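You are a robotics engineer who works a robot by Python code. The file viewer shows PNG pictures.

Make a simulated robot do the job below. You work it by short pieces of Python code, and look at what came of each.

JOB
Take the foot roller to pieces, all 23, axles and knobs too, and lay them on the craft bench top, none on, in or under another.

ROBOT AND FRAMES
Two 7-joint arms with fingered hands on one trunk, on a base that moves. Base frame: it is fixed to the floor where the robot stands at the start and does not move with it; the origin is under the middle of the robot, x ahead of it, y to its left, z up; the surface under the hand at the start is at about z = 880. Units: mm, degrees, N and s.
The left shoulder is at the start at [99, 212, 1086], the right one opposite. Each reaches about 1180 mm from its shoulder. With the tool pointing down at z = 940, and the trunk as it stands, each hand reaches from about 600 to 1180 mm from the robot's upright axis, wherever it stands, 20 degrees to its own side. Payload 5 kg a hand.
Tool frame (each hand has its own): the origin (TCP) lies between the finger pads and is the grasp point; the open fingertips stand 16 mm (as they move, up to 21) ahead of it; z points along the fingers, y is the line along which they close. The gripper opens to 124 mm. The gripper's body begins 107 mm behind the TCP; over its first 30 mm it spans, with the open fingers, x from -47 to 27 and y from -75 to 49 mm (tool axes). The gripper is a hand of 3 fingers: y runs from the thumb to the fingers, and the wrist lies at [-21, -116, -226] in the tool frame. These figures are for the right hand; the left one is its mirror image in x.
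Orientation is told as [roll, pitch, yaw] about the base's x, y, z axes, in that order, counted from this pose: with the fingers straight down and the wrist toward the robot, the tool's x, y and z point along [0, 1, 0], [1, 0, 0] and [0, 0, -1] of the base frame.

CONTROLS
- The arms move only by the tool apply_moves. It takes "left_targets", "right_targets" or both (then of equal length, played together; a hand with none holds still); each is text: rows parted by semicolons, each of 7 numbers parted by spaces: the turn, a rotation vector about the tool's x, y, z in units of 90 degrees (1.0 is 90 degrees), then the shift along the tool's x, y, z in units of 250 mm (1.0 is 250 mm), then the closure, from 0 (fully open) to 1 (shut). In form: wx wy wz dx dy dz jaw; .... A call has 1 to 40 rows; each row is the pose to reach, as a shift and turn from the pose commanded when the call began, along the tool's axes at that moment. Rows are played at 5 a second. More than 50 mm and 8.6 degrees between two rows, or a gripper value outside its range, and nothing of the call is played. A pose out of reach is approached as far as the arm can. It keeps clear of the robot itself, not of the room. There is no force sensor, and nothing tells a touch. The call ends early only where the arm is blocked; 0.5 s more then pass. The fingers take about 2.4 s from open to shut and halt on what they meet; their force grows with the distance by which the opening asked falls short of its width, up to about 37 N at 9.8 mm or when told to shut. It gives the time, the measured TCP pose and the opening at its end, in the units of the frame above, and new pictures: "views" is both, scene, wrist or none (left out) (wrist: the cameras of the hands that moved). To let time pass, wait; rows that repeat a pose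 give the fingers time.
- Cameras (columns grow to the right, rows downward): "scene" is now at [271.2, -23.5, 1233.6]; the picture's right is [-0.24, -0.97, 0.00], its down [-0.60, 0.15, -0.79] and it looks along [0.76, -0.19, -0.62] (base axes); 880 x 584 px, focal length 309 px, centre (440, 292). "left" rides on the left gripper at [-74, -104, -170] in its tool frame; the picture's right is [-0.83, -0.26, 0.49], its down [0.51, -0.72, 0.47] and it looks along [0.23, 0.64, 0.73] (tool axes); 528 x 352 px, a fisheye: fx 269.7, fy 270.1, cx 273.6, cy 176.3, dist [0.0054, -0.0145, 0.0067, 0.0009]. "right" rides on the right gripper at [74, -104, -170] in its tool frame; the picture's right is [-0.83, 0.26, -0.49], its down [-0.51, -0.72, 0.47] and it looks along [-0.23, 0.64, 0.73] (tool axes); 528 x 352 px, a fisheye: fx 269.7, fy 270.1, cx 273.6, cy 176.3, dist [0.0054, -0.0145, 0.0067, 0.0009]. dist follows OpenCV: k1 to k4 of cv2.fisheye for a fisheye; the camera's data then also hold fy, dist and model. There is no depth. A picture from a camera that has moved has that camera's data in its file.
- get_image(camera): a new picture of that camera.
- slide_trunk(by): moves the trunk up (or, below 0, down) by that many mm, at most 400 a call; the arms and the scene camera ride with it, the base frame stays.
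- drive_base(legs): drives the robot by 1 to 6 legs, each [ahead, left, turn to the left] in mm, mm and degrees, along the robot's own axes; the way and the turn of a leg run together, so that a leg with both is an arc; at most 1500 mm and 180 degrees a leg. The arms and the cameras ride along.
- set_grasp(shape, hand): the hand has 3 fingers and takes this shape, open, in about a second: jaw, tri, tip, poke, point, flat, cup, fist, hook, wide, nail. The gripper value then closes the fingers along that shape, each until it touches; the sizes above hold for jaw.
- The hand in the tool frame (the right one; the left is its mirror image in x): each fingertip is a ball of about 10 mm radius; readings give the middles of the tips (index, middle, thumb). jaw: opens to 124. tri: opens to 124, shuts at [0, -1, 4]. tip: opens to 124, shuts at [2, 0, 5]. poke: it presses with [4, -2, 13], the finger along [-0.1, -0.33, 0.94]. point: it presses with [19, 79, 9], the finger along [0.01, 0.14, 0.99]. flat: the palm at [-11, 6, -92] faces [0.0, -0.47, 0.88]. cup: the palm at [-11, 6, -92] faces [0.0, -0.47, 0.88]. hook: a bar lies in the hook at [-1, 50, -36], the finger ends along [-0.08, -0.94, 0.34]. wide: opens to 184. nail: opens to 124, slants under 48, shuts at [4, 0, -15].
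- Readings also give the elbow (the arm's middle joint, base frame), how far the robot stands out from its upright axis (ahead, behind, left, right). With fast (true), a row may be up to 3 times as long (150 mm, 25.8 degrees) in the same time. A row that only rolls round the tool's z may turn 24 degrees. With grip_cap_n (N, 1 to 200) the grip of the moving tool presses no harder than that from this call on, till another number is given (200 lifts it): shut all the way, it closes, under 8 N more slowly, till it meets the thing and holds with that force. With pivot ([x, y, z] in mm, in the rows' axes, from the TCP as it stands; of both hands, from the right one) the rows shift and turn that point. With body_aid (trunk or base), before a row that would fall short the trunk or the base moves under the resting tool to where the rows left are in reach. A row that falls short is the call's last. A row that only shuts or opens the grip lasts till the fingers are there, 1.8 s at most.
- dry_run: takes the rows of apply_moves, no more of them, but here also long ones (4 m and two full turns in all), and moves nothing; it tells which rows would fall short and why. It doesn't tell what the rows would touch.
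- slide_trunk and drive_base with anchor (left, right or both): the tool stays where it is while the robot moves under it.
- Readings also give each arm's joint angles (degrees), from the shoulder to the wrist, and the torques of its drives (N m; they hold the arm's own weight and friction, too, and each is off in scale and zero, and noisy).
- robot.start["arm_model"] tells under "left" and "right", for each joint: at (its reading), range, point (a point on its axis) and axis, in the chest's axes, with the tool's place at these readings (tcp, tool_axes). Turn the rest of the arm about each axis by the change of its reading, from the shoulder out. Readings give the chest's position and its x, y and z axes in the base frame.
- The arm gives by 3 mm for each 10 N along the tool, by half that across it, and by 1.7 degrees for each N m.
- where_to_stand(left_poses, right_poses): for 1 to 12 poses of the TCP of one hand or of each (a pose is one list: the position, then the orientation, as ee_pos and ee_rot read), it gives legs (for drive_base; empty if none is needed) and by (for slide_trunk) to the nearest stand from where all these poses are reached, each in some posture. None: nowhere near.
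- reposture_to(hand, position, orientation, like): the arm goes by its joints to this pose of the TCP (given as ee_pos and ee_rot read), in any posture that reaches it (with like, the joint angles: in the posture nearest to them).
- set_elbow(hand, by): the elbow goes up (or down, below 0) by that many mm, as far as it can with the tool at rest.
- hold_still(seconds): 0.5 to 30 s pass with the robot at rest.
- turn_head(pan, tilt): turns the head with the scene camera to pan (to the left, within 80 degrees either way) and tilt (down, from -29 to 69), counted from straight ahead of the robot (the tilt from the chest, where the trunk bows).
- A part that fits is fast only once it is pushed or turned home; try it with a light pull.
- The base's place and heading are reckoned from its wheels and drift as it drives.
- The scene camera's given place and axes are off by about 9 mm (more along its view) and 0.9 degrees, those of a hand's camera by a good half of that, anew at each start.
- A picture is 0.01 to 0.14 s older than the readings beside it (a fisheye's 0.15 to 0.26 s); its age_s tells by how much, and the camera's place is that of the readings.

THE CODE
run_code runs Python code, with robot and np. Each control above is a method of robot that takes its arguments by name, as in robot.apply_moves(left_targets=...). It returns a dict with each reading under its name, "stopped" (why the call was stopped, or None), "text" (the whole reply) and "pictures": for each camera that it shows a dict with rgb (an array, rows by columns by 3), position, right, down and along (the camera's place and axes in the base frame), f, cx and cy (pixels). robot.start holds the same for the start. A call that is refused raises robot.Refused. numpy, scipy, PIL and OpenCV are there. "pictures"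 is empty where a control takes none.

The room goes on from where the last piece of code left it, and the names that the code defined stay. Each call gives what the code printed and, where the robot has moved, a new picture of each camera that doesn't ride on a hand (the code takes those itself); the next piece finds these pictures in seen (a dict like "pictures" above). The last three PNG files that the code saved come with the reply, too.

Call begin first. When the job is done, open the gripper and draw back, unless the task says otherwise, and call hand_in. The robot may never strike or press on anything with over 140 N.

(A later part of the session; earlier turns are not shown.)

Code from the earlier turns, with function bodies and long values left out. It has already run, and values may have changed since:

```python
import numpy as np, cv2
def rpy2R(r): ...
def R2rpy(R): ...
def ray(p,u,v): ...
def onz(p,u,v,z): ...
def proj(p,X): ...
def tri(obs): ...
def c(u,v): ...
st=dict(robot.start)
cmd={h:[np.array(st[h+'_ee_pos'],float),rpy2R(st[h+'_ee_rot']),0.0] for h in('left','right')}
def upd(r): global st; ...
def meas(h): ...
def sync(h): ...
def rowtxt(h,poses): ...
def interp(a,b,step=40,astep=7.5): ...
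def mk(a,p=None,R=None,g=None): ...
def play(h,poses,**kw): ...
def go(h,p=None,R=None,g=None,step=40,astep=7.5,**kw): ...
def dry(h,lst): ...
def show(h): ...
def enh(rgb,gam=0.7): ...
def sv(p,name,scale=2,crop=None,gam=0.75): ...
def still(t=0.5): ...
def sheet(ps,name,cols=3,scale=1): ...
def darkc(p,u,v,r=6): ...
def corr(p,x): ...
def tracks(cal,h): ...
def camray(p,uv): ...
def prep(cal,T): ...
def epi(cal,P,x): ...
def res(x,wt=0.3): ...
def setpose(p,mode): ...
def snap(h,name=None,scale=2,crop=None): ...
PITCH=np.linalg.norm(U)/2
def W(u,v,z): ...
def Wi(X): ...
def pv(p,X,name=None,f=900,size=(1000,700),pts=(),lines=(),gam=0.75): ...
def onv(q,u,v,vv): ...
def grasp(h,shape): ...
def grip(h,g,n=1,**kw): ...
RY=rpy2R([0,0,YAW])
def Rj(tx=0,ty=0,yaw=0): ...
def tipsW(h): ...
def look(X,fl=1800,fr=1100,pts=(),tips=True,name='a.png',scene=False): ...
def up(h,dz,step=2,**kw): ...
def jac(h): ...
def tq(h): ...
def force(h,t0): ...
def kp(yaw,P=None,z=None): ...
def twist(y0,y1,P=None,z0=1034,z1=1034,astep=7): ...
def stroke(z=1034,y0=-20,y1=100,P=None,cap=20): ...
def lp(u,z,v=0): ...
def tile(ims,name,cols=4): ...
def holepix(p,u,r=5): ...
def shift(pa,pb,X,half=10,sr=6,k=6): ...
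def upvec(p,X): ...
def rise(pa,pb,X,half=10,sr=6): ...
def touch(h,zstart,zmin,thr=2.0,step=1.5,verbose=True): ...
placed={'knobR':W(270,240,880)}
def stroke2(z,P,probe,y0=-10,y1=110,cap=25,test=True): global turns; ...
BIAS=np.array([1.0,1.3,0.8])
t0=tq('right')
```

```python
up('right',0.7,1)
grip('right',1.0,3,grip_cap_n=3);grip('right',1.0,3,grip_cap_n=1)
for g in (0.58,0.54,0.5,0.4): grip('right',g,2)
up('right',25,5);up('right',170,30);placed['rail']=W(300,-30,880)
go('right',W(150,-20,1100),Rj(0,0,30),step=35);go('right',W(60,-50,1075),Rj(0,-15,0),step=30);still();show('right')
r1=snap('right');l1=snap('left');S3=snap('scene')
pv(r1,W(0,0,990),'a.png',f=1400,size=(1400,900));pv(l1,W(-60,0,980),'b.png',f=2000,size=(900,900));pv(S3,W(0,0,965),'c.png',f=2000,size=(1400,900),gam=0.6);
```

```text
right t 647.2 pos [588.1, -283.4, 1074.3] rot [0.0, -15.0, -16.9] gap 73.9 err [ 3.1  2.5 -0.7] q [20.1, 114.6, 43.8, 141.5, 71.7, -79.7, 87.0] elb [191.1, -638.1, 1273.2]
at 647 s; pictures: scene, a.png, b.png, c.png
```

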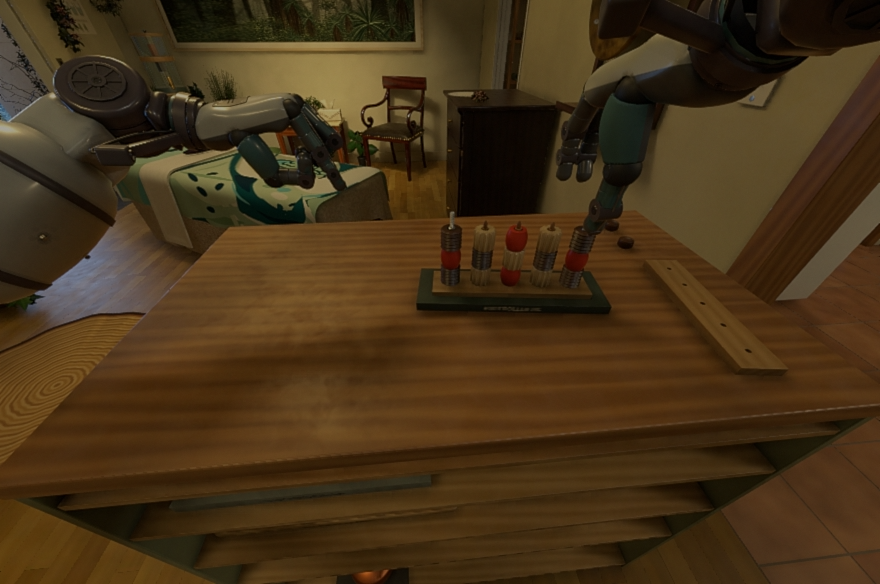

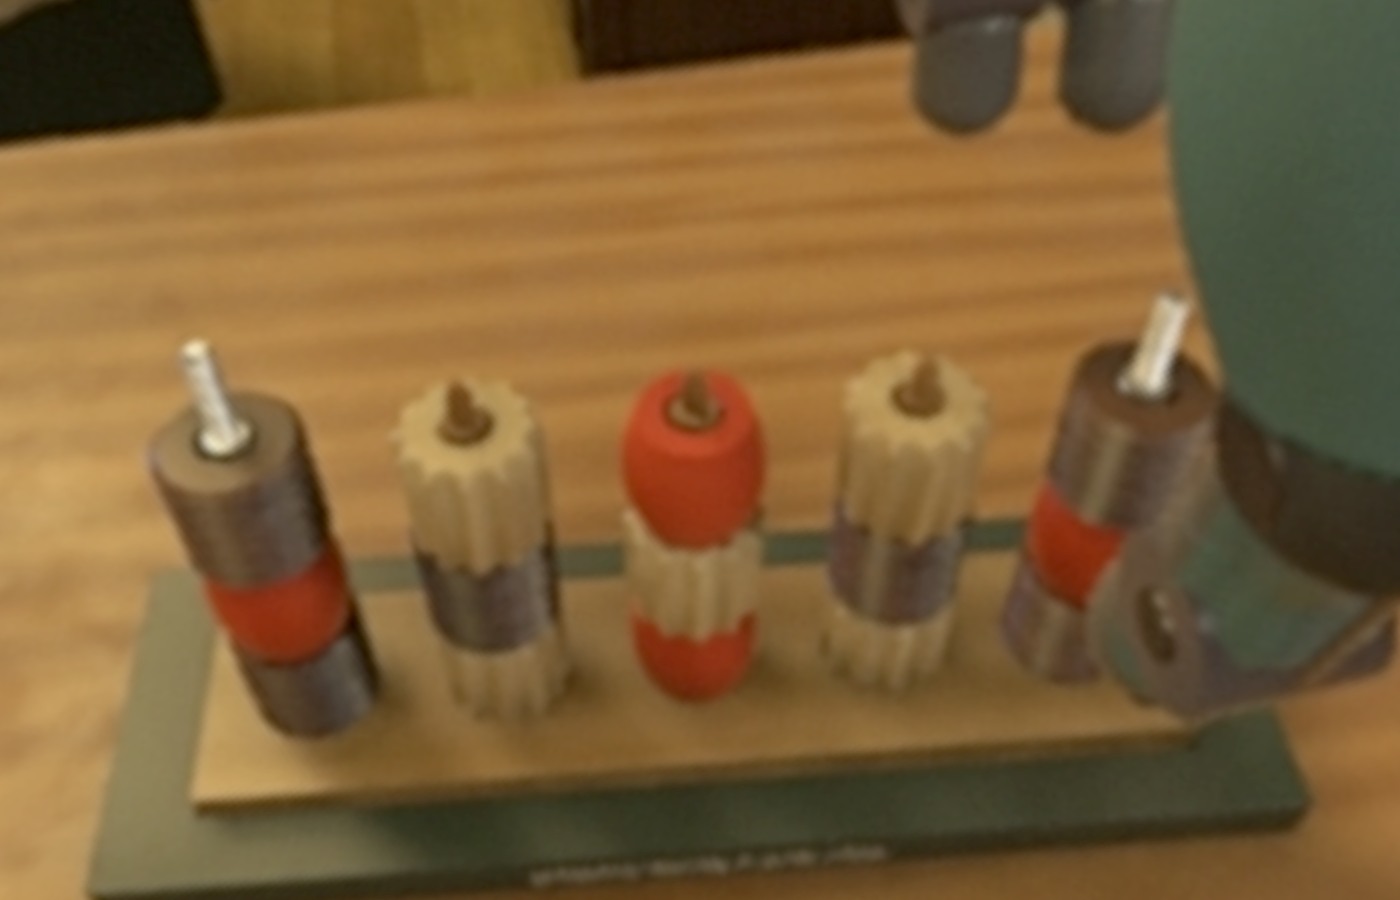

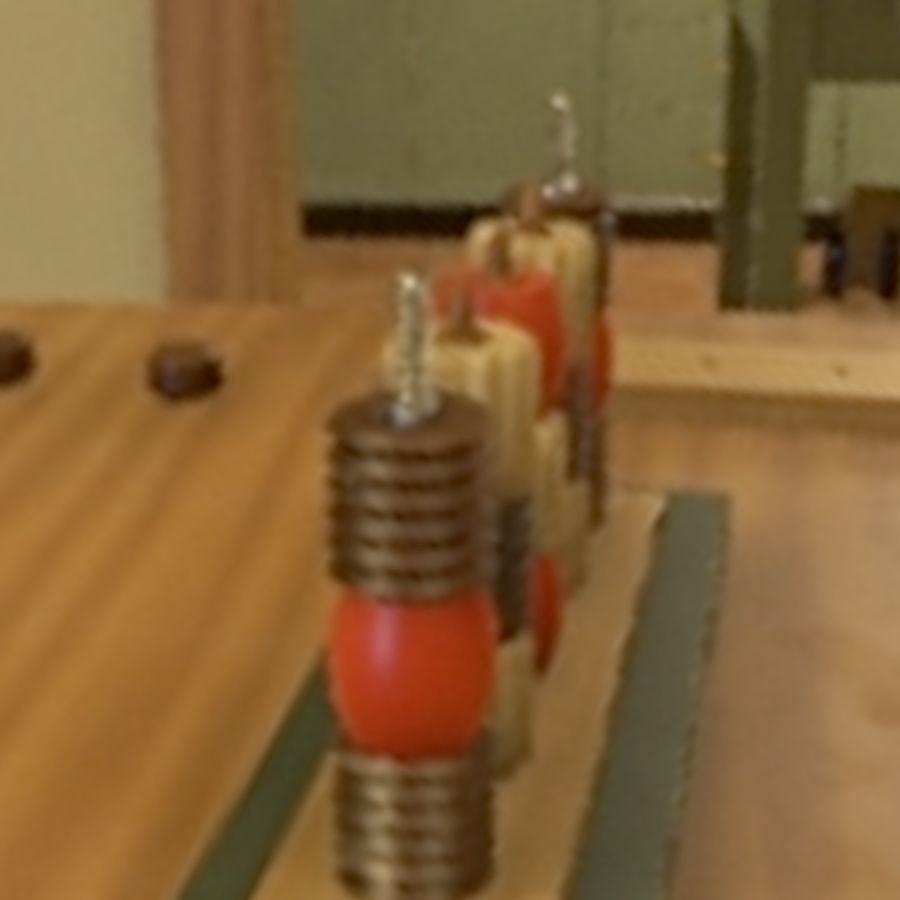

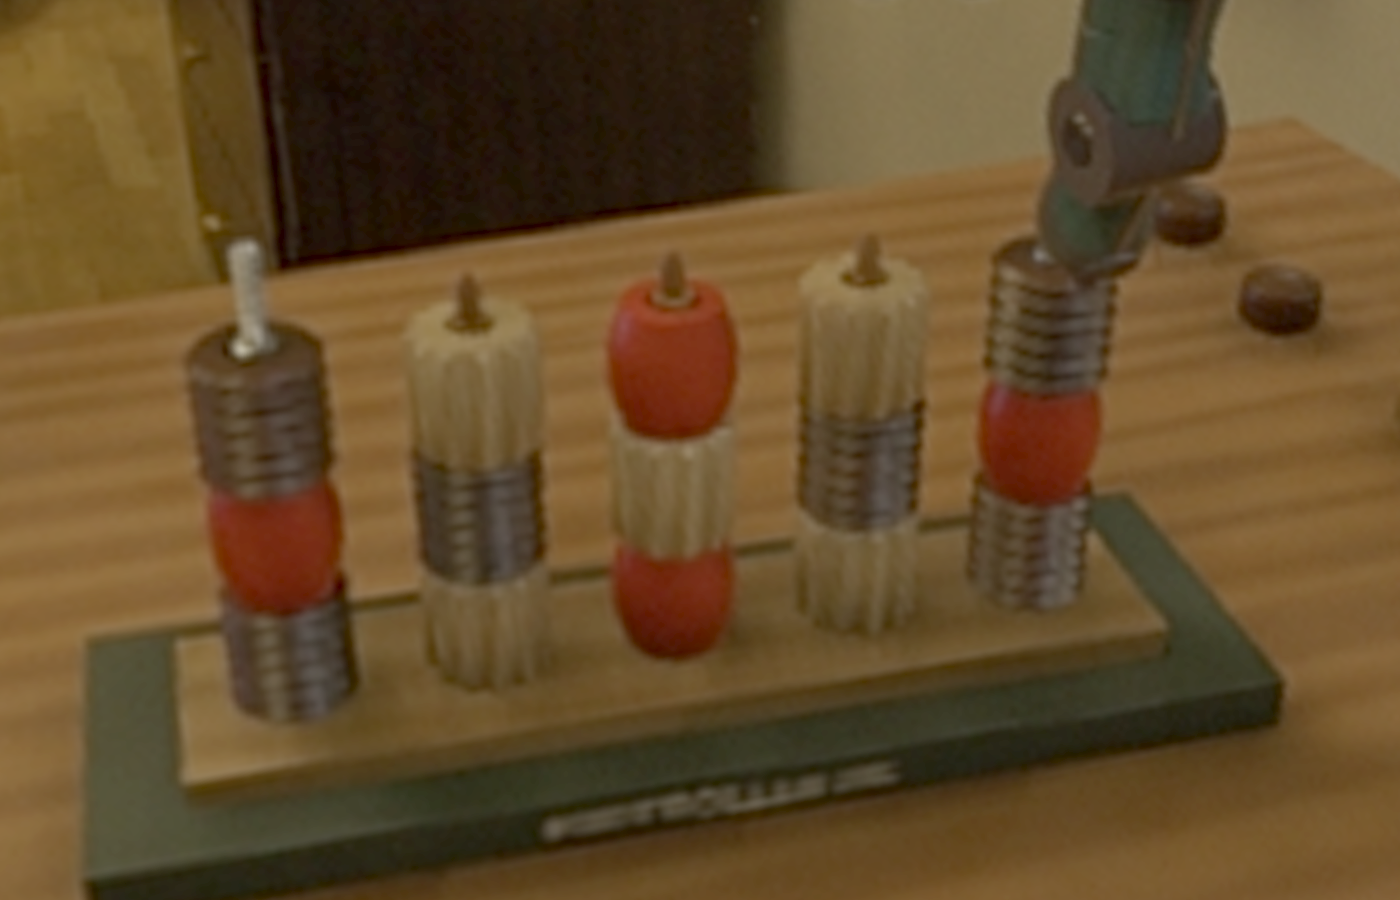

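```python
slots=[(u,v0+0.14*u) for v0 in(262,177) for u in(190,130,70,10,-50,-110,-170,-230)]
print(dry('right',[(W(190,290,1075),RY),(W(190,290,900),RY),(W(-230,230,1075),RY),(W(-230,230,900),RY),(W(-230,145,1075),RY),(W(-230,145,900),RY)]))
ZB=[903,936,969];HT=33
def gp(i,z,du=0,dv=0): return W((i-2)*PITCH+du,dv-1.2,z)-BIAS
grip('right',0.58)
go('right',gp(4,1075),RY,step=25);go('right',gp(4,1030),step=15);go('right',gp(4,990.5),step=8);still();show('right')
P=[W((i-2)*PITCH,-15,z) for i in range(5) for z in(903,936,969,1002)]
pv(r1,W(0,0,990),'c.png',f=1400,size=(1400,900),pts=P)
look(W(2*PITCH,0,990),fl=1800,fr=1100,scene=True,name='a.png')
grip('right',0.72);grip('right',1.0,2,grip_cap_n=8);still();show('right');print(st['right_fingertips'])
look(W(2*PITCH,0,990),fl=1800,fr=1100,scene=True,name='b.png');
```

```text
right hand would fall short: row 3, 4, 5, 6 (row 3: joint 2 at its end (1 is at the shoulder); short by 69.0 mm and 0.0 degrees; another posture of the arm reaches the last pose; with body_aid the robot looks for a place from which the rows are in reach)
right fingertips at the last pose, as now bent (base frame): [[905.0, -63.0, 895.0], [897.0, -88.0, 895.0], [809.0, -48.0, 897.0]]
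right t 652.7 pos [621.0, -333.2, 988.4] rot [0.3, 0.1, -16.5] gap 52.9 err [ 0.8  3.1 -1.3] q [13.4, 110.9, 37.8, 132.0, 76.9, -74.1, 75.0] elb [206.1, -650.8, 1229.7]
right t 656.0 pos [621.2, -333.2, 988.2] rot [0.3, 0.1, -16.5] gap 25.5 err [ 1.   3.1 -1.5] q [13.4, 110.9, 37.8, 132.0, 76.8, -74.1, 75.0] elb [206.1, -650.8, 1229.7]
[[12.0, 22.2, 5.0], [-12.0, 20.8, 5.1], [-0.2, -22.8, 2.6]]
at 656 s; pictures: scene, c.png, a.png, b.png
```

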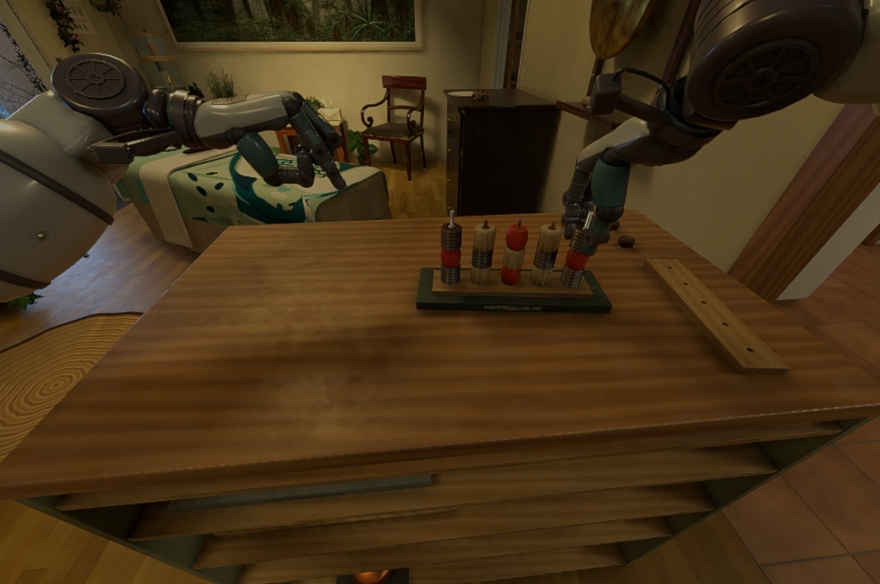

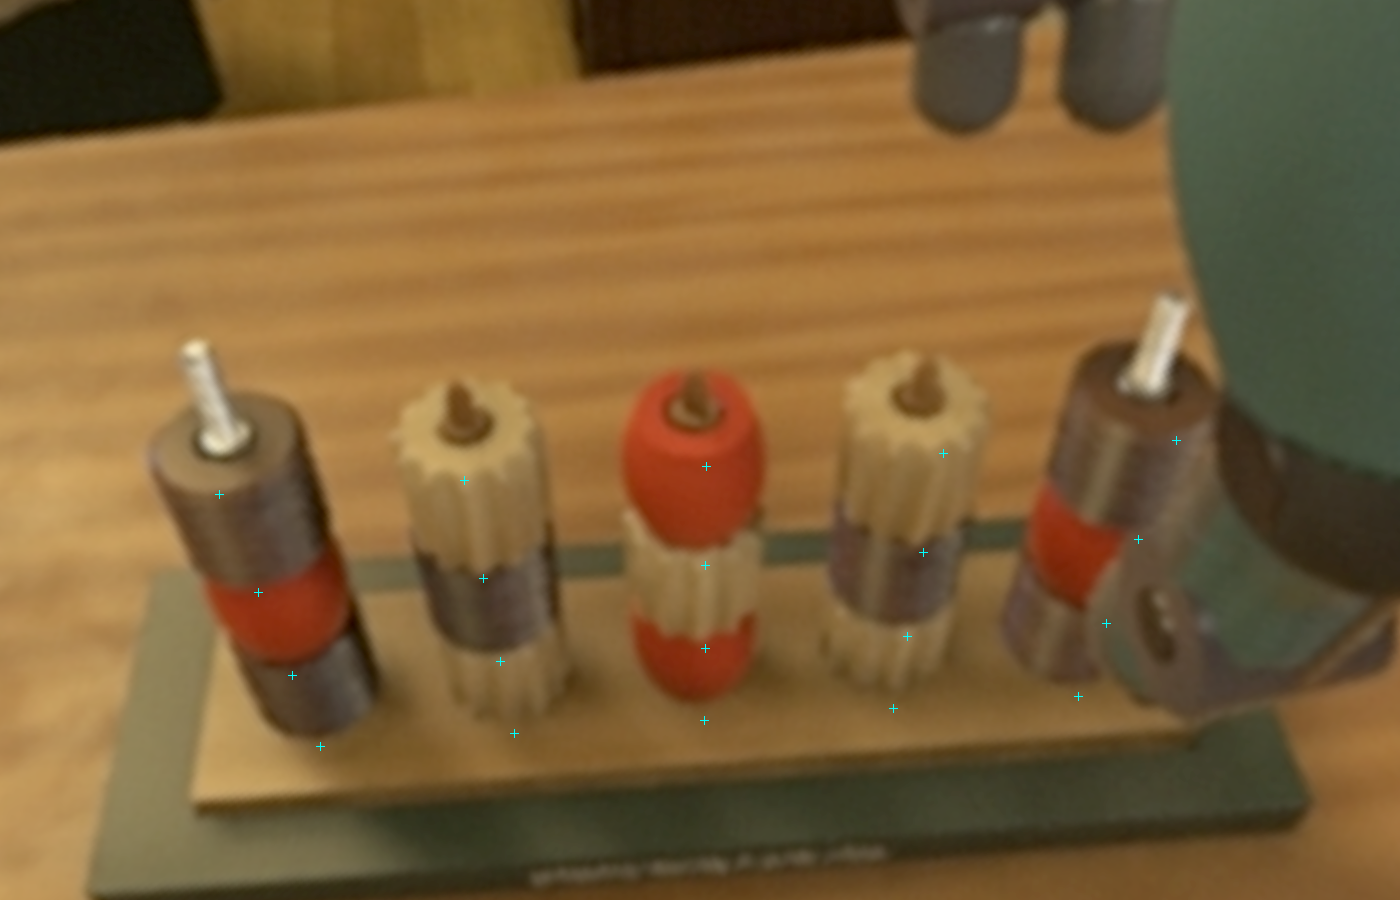

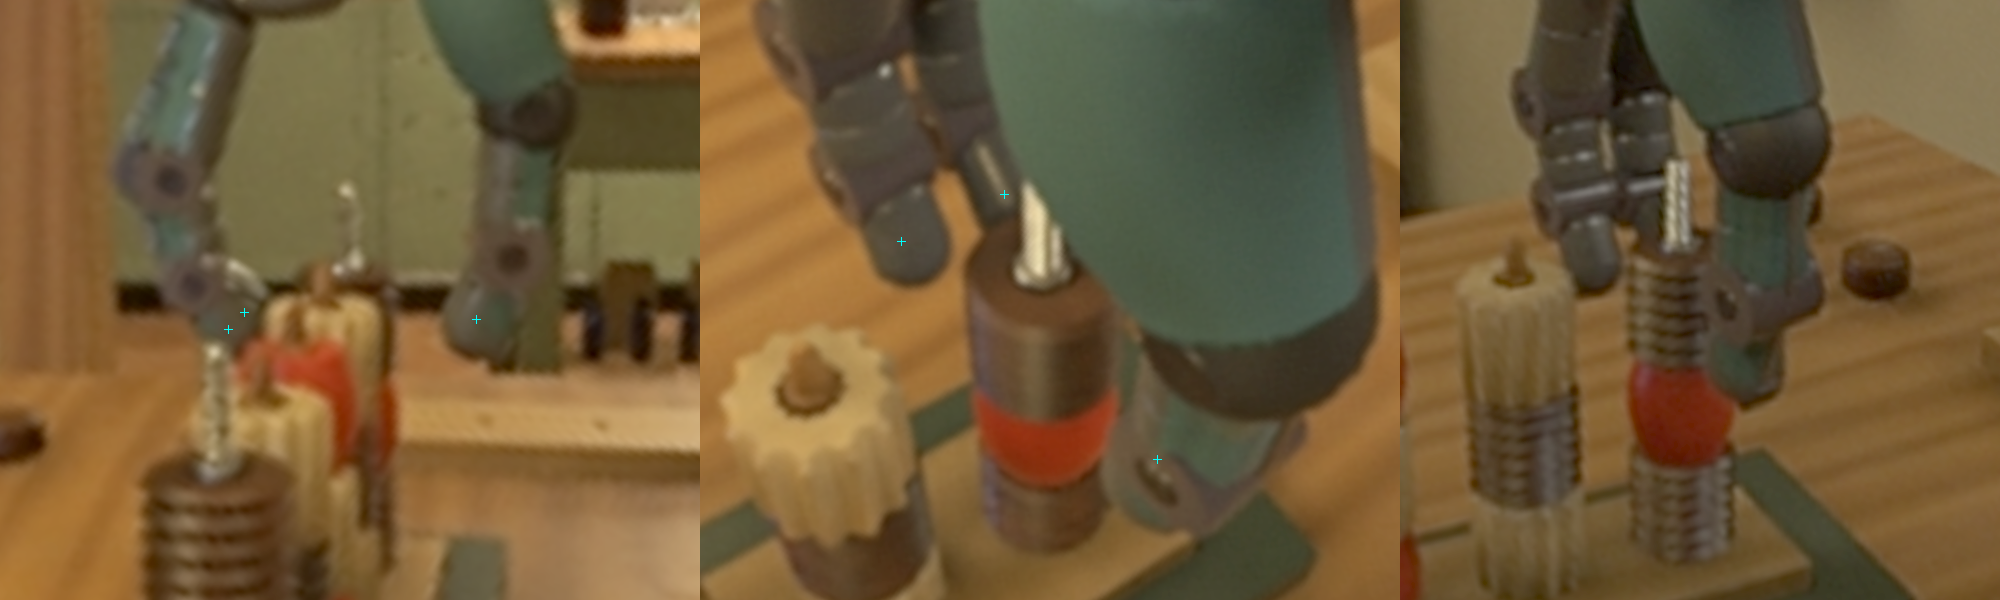

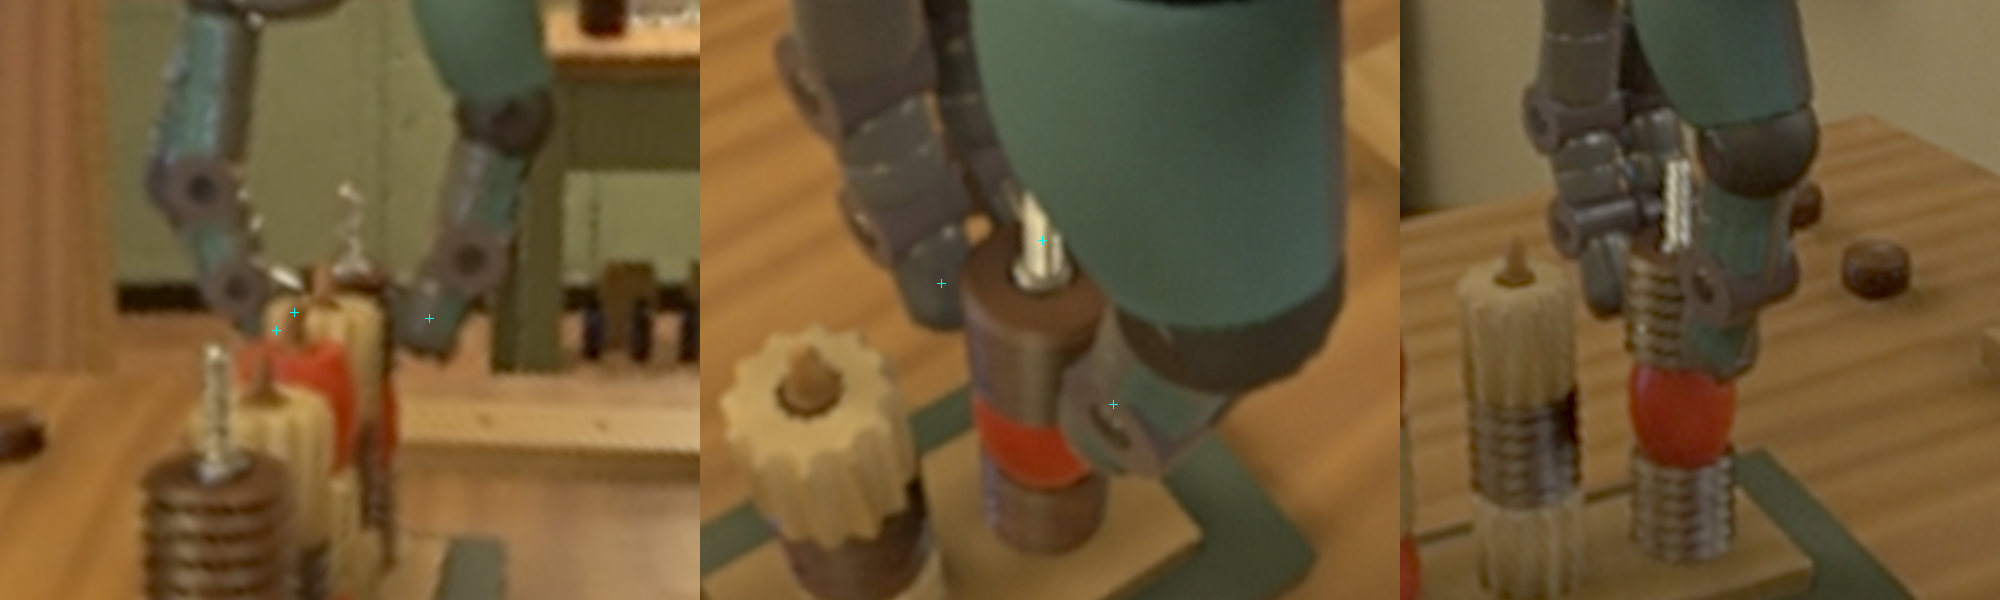

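```python
def lift(h,ztop,chunk=20,step=4,fmax=3.0):
    t0=tq(h);log=[]
    while cmd[h][0][2]<ztop-0.1:
        up(h,min(chunk,ztop-cmd[h][0][2]),step);F=force(h,t0);log.append(np.round(F,1).tolist())
        if F[2]>fmax: print('FORCE',log);return False
    print('lift',log,st[h+'_finger_gap']);return True
def place(k,zc,name,R=None,h='right'):
    u,v=slots[k] if isinstance(k,int) else k
    R=RY if R is None else R
    z=cmd[h][0][2]
    if not go(h,W(u,v,z)-BIAS,R,step=35): return False
    if not go(h,W(u,v,zc+25)-BIAS,step=30): return False
    ok=touch(h,zc+3,zc-7,thr=1.3)
    if not ok: print('no touch');return False
    up(h,0.5,1);grip(h,0.79,1);grip(h,0.74,1);grip(h,0.6,1)
    up(h,35,7);up(h,40,20);still();placed[name]=W(u,v,880)
    pics.append(pv(snap(h),W(u,v,895),f=800,size=(400,400))['im']);return True
pics=[]
if lift('right',1062):
    up('right',13,10);look(W(2*PITCH,0,1030),fl=1500,fr=900,scene=True,name='a.png')
    place(0,899,'r4t');tile(pics,'b.png',1)
```

```text
lift [[0.1, -0.5, 0.1], [1.1, -0.6, -0.5], [1.3, -0.8, 0.3], [2.1, -0.8, -0.7]] 25.4
(900.5 899.6 -0.2) (899.0 899.4 -0.5) (897.5 899.0 -2.5)
at 677 s; pictures: scene, a.png, b.png
```

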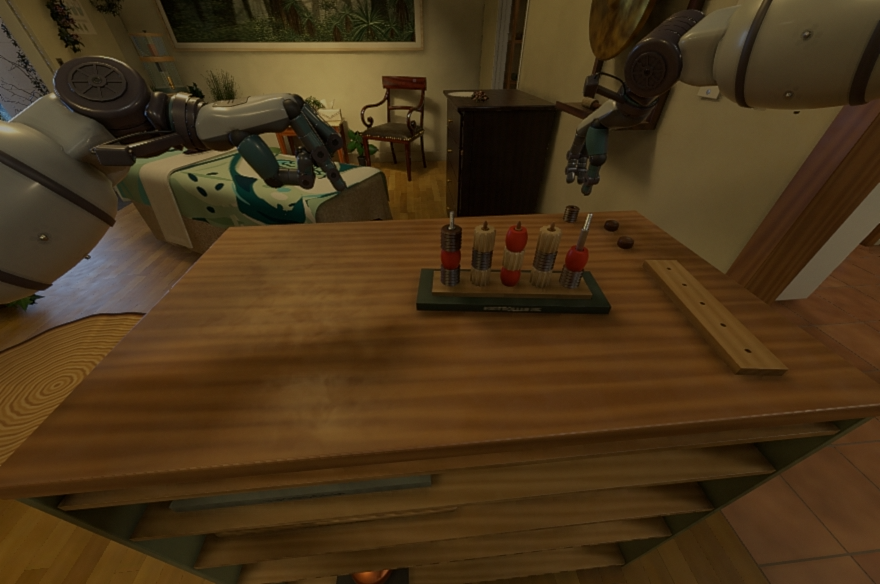

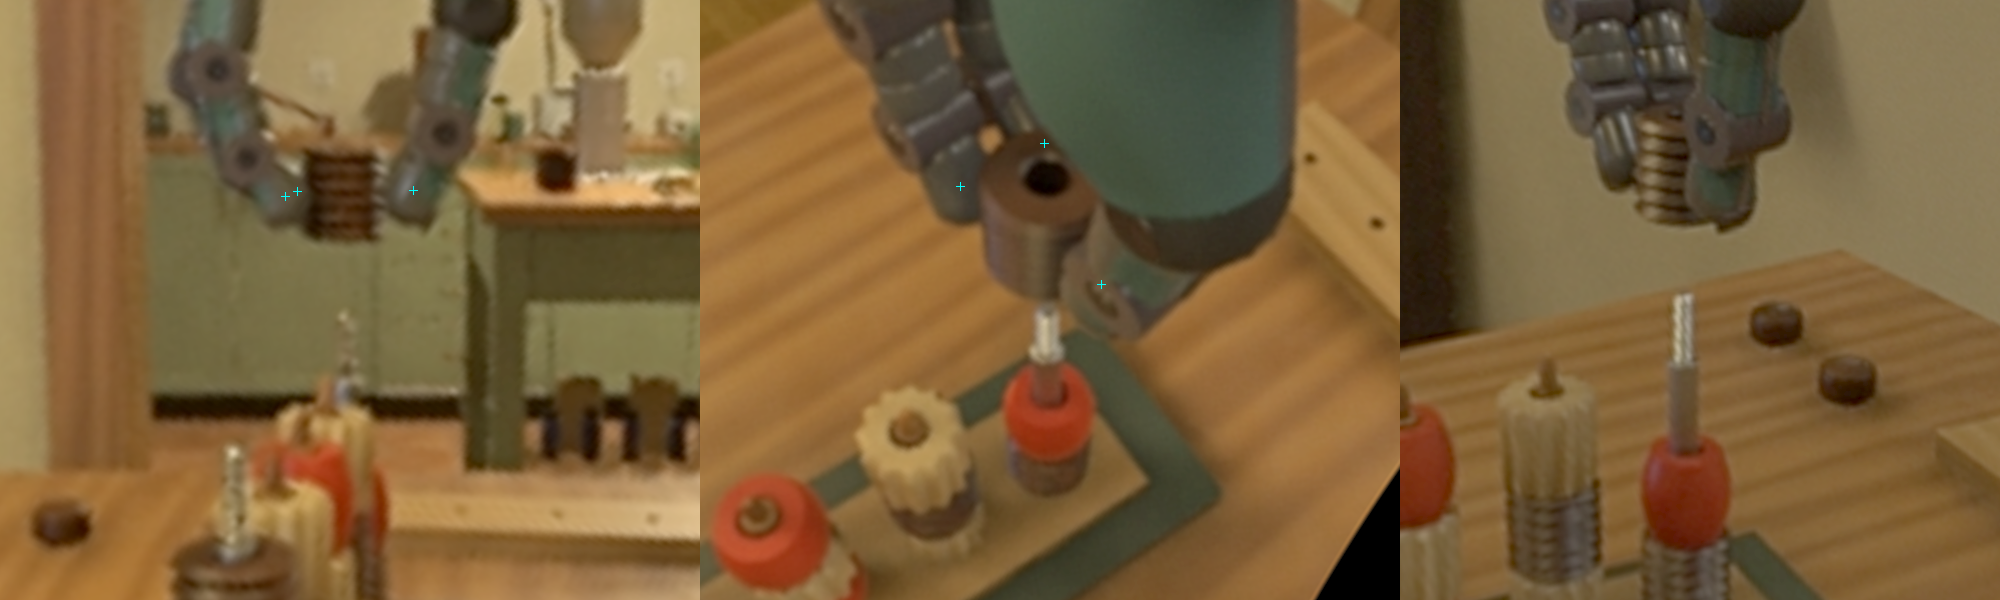

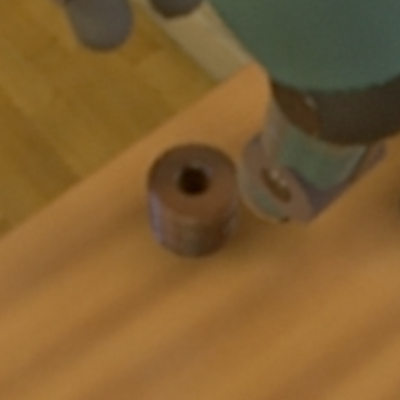

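```python
def pick(i,lev,dz=21.5,cap=8,R=None,du=0,dv=0):
    R=RY if R is None else R
    z=ZB[lev]+dz
    if cmd['right'][0][2]<1070: go('right',[*cmd['right'][0][:2],1075],step=30)
    if abs(cmd['right'][2]-0.6)>0.01: grip('right',0.6)
    if not go('right',gp(i,1075,du,dv),R,step=35): return False
    go('right',gp(i,1040,du,dv),step=15);go('right',gp(i,z,du,dv),step=10);still()
    e=meas('right')[0]-cmd['right'][0]
    grip('right',0.72);grip('right',1.0,2,grip_cap_n=cap);still()
    print('pick',i,lev,'err',e,'gap',st['right_finger_gap'],st['right_fingertips'])
    return 19<st['right_finger_gap']<30
def cmpview(i,z=990):
    X=W((i-2)*PITCH,0,z)
    return np.hstack([pv(snap('right'),X,f=800,size=(400,500))['im'],pv(snap('scene'),X,f=1300,size=(400,500),gam=0.6)['im']])
pics=[]
if pick(3,2):
    v=[cmpview(3)]
    ok=lift('right',1010);still();v.append(cmpview(3));tile(v,'a.png',2)
```

```text
pick 3 2 err [ 2.6  2.2 -0.2] gap 22.8 [[13.0, 20.5, 5.1], [-11.3, 20.1, 5.2], [0.3, -23.3, 3.3]]
lift [[1.0, 0.1, -1.3], [1.2, 0.4, -1.4]] 23.3
at 689 s; pictures: scene, a.png
```

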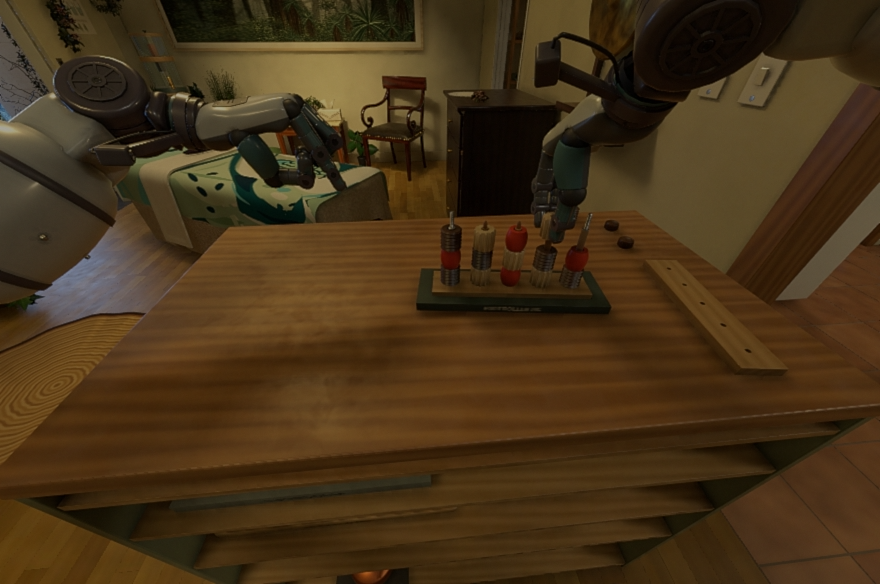

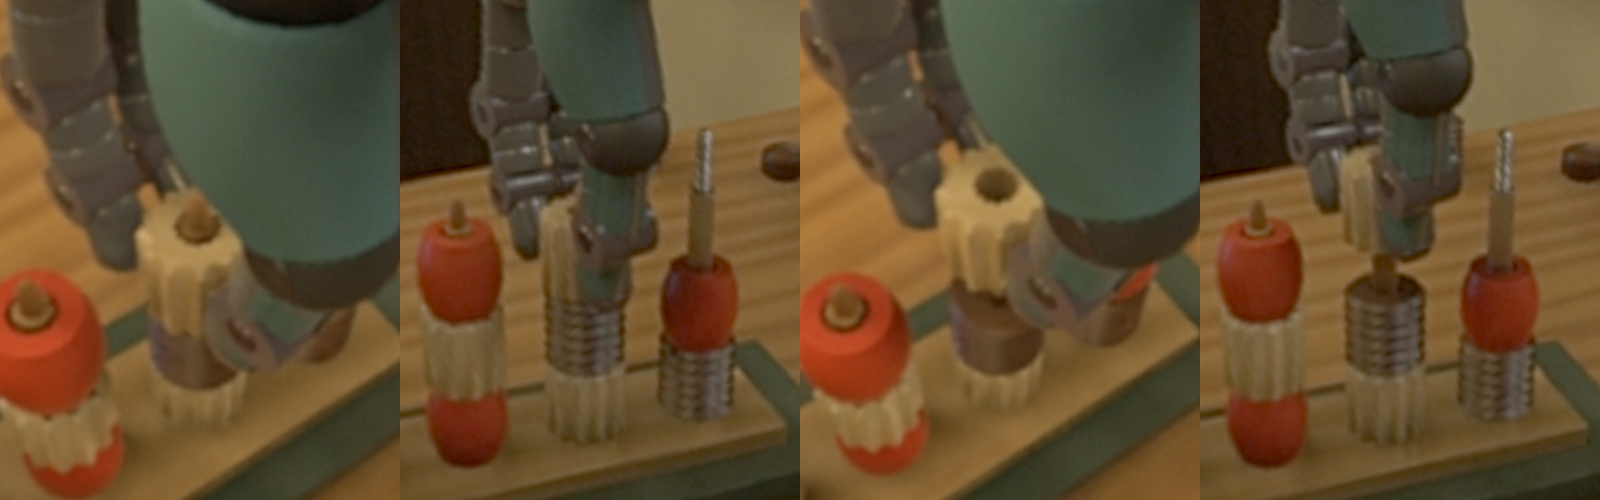

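```python
pics=[];v=[]
ok=lift('right',1050);up('right',25,12);still();v.append(cmpview(3,1020))
ok=ok and place(1,900,'r3t')
if ok and pick(2,2,dz=20.5):
    v.append(cmpview(2))
    ok=lift('right',1050);up('right',25,12);still();v.append(cmpview(2,1020))
    ok=ok and place(2,899,'r2t')
tile(v,'a.png',2);tile(pics,'b.png',2)
```

```text
lift [[0.3, -0.4, -0.1], [1.0, -0.1, -0.4]] 23.3
(901.5 899.7 0.6) (900.0 899.0 0.2) (898.5 898.8 -1.1) (897.0 898.6 -2.5)
pick 2 2 err [ 0.8  1.6 -1.4] gap 24.6 [[11.8, 20.5, 2.9], [-12.9, 20.4, 5.0], [0.6, -23.2, 3.8]]
lift [[0.8, 0.1, -0.8], [1.4, 0.3, -0.8], [1.8, 0.3, -1.1], [1.8, 0.2, -1.0]] 23.2
(900.5 899.7 -0.2) (899.0 898.7 -0.3) (897.5 897.5 -2.5)
at 740 s; pictures: scene, a.png, b.png
```

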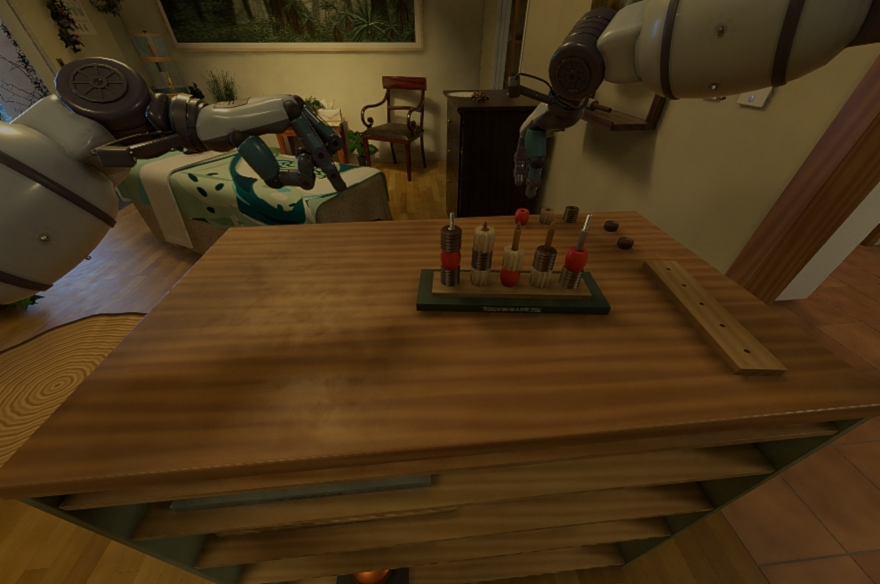

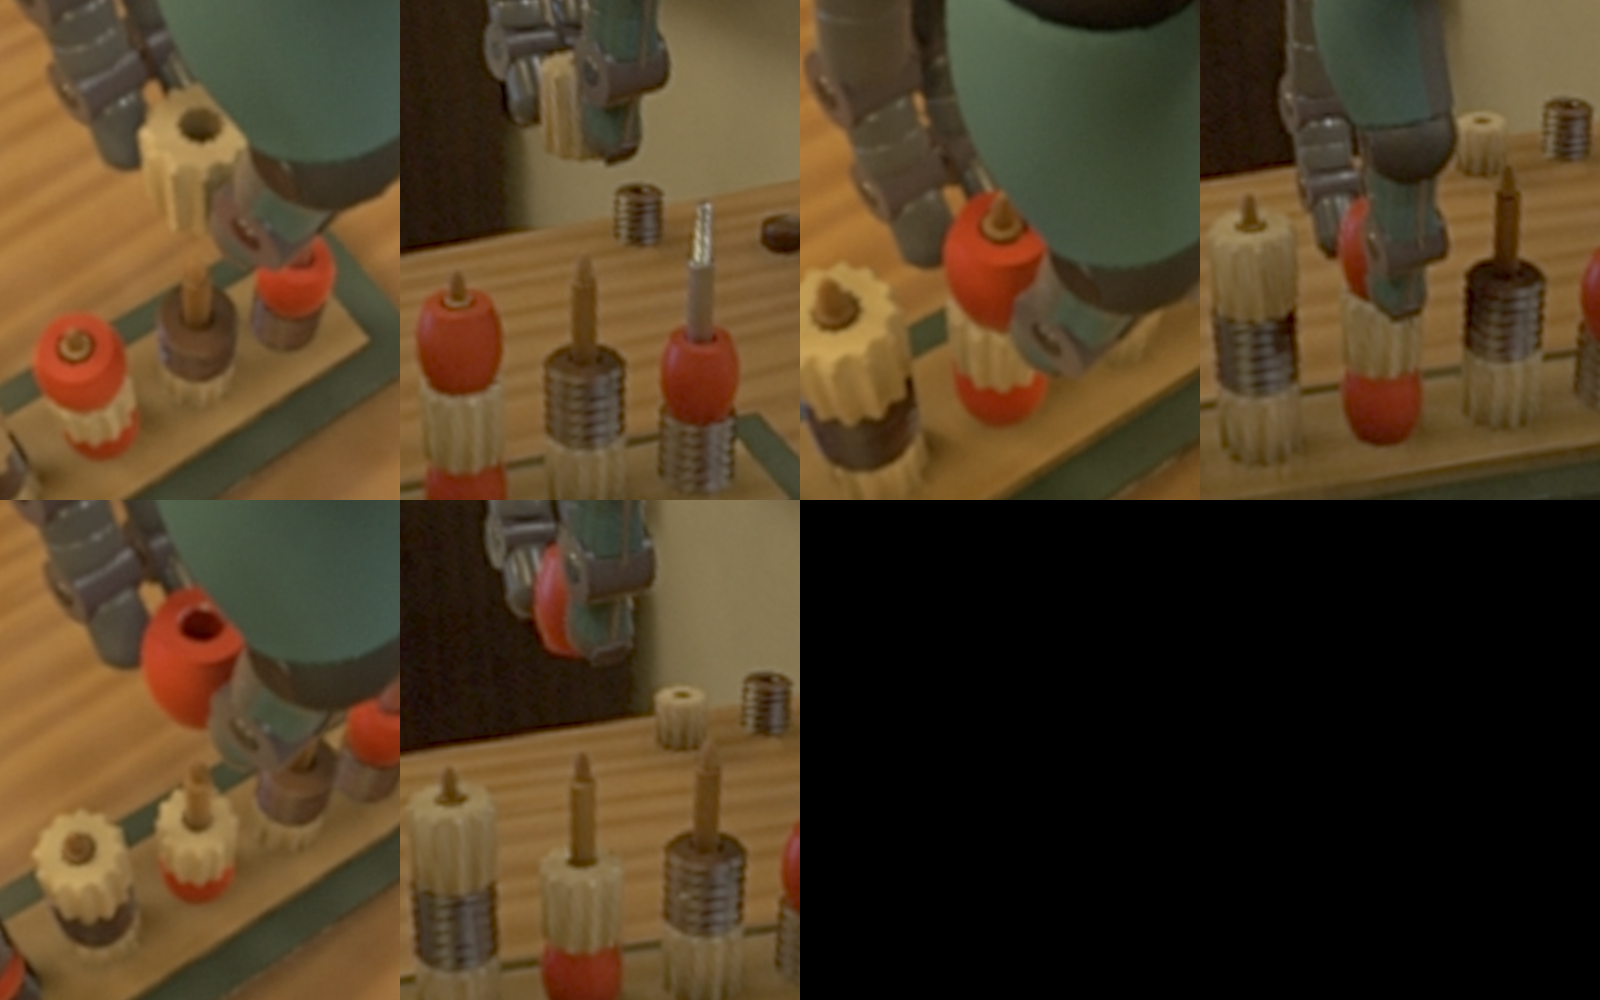

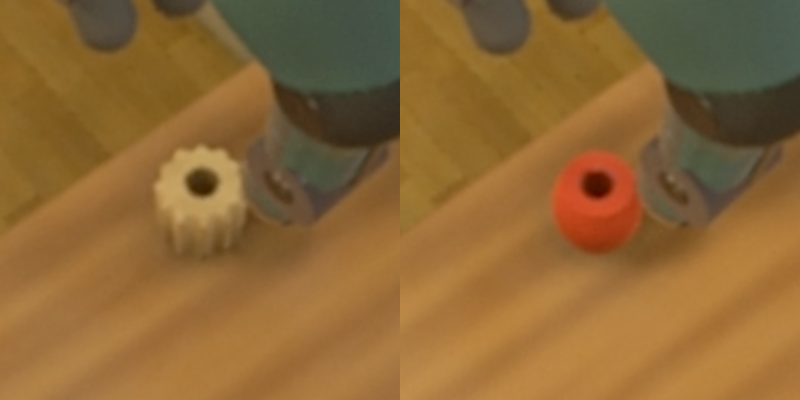

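```python
def cycle(i,lev,k,dz=21.5,name=None,R=None):
    u,v_=slots[k] if isinstance(k,int) else k
    Rp=RY if R is None else R
    t=dry('right',[([*cmd['right'][0][:2],1075],None),(gp(i,1075),RY),(gp(i,ZB[lev]+dz),RY),(gp(i,1075),RY),(W(u,v_,1075),Rp),(W(u,v_,895),Rp)])
    if 'every row' not in t: print(t);return False
    if not pick(i,lev,dz): return False
    v.append(cmpview(i,ZB[lev]+25))
    if not lift('right',1060 if i in(0,4) else 1045): return False
    go('right',[*cmd['right'][0][:2],1075],step=12);still();v.append(cmpview(i,1010))
    if not 19<st['right_finger_gap']<30: return False
    return place(k,877.5+dz,name or 'r%d%s'%(i,'bmt'[lev]),Rp)
pics=[];v=[]
ok=cycle(1,2,3) and cycle(0,2,4)
if v: tile(v,'a.png',2)
if pics: tile(pics,'b.png',2)
show('right')
```

```text
pick 1 2 err [1.  2.8 1.6] gap 23.6 [[12.3, 18.9, 4.8], [-12.0, 22.3, 4.4], [-0.2, -23.1, 3.4]]
lift [[0.7, 0.5, -0.4], [1.5, 0.4, -0.8], [1.9, 0.4, -1.5]] 24.1
(900.5 900.3 -1.1) (899.0 900.0 -2.3)
pick 0 2 err [0.9 1.1 0.9] gap 22.4 [[12.4, 18.9, 4.2], [-11.8, 19.1, 4.6], [0.6, -23.7, 3.0]]
lift [[1.3, 0.2, -0.9], [2.1, -0.3, -1.6], [2.5, 0.0, -1.0], [3.0, -0.1, -0.9]] 23.1
(900.5 900.4 0.0) (899.0 900.5 -2.2)
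right t 799.4 pos [908.0, -268.5, 973.2] rot [0.3, 0.0, -16.5] gap 47.3 err [ 0.3  0.9 -1.3] q [-18.2, 139.4, 53.3, 89.9, 81.8, -60.1, 67.4] elb [428.6, -501.0, 1271.7]
at 799 s; pictures: scene, a.png, b.png
```

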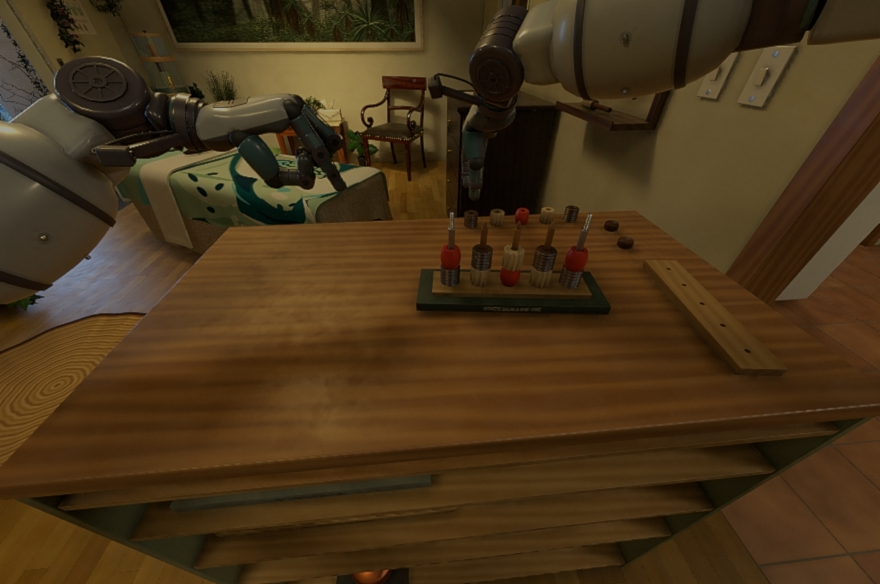

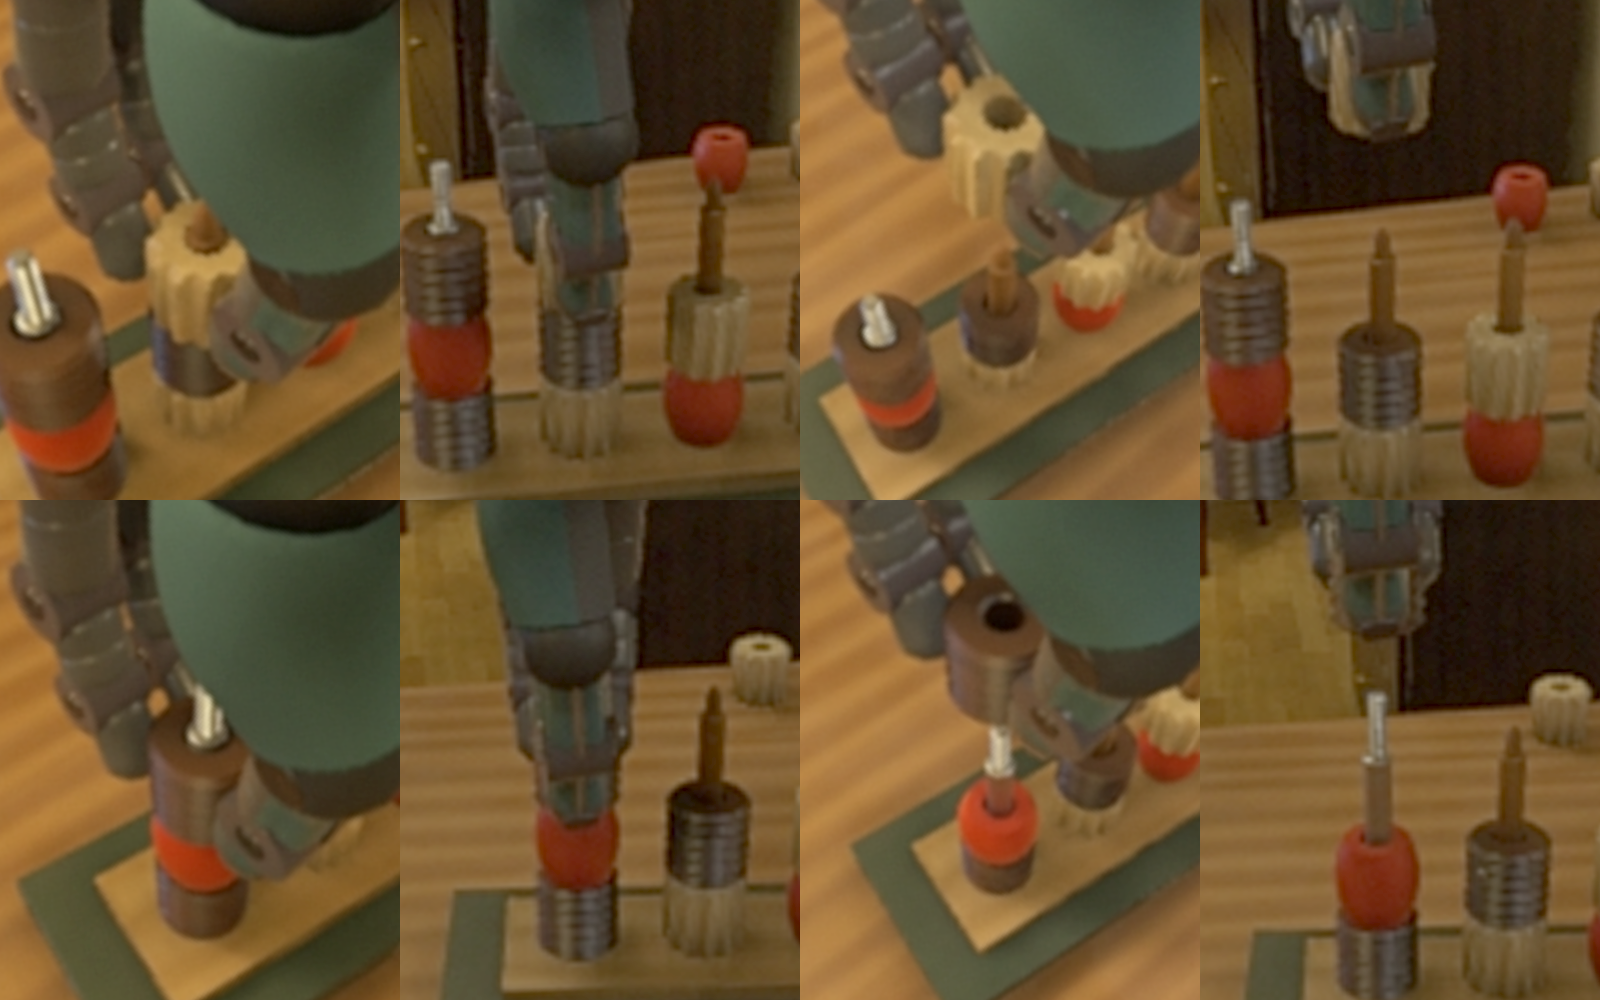

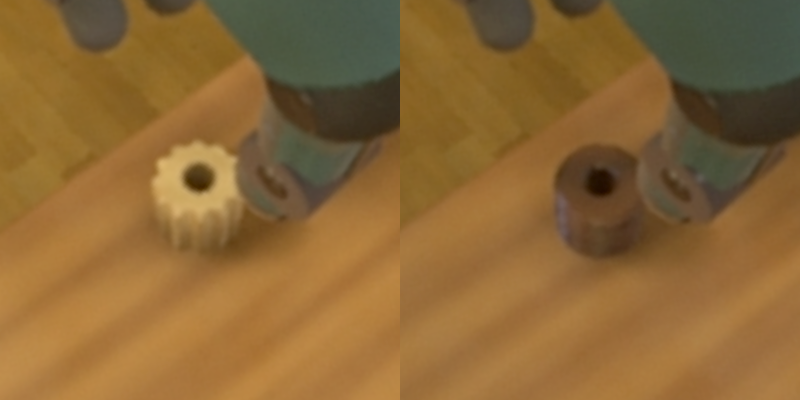

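```python
pics=[];v=[]
ok=cycle(4,1,8,dz=21) and cycle(3,1,9)
if v: tile(v,'a.png',2)
if pics: tile(pics,'b.png',2)
show('right')
```

```text
pick 4 1 err [ 2.1  2.3 -0.4] gap 23.9 [[13.5, 19.4, 4.7], [-11.9, 20.6, 5.1], [0.6, -23.2, 2.6]]
lift [[0.7, -0.4, -0.3], [0.9, -0.5, -0.6], [0.7, -0.6, 0.3], [1.7, -0.3, -0.3], [1.4, -0.8, -0.0], [1.7, -0.8, -0.1]] 24.6
(900.0 899.7 0.5) (898.5 897.8 0.1) (897.0 897.5 -2.1)
pick 3 1 err [ 2.   1.8 -1.5] gap 22.5 [[11.6, 20.4, 5.1], [-12.5, 19.8, 5.1], [0.2, -24.0, 2.9]]
lift [[1.3, 0.5, -0.8], [1.0, 0.1, -0.1], [1.7, 0.2, -0.9], [3.0, 0.2, -1.4], [2.2, 0.0, -0.7]] 21.7
(900.5 899.6 0.3) (899.0 899.1 -1.0) (897.5 898.7 -2.4)
right t 865.0 pos [800.6, -423.3, 972.2] rot [0.2, -0.1, -16.5] gap 47.8 err [ 1.9  1.3 -0.8] q [-7.9, 117.8, 47.7, 103.5, 77.7, -62.4, 58.6] elb [292.4, -622.6, 1225.9]
at 865 s; pictures: scene, a.png, b.png
```

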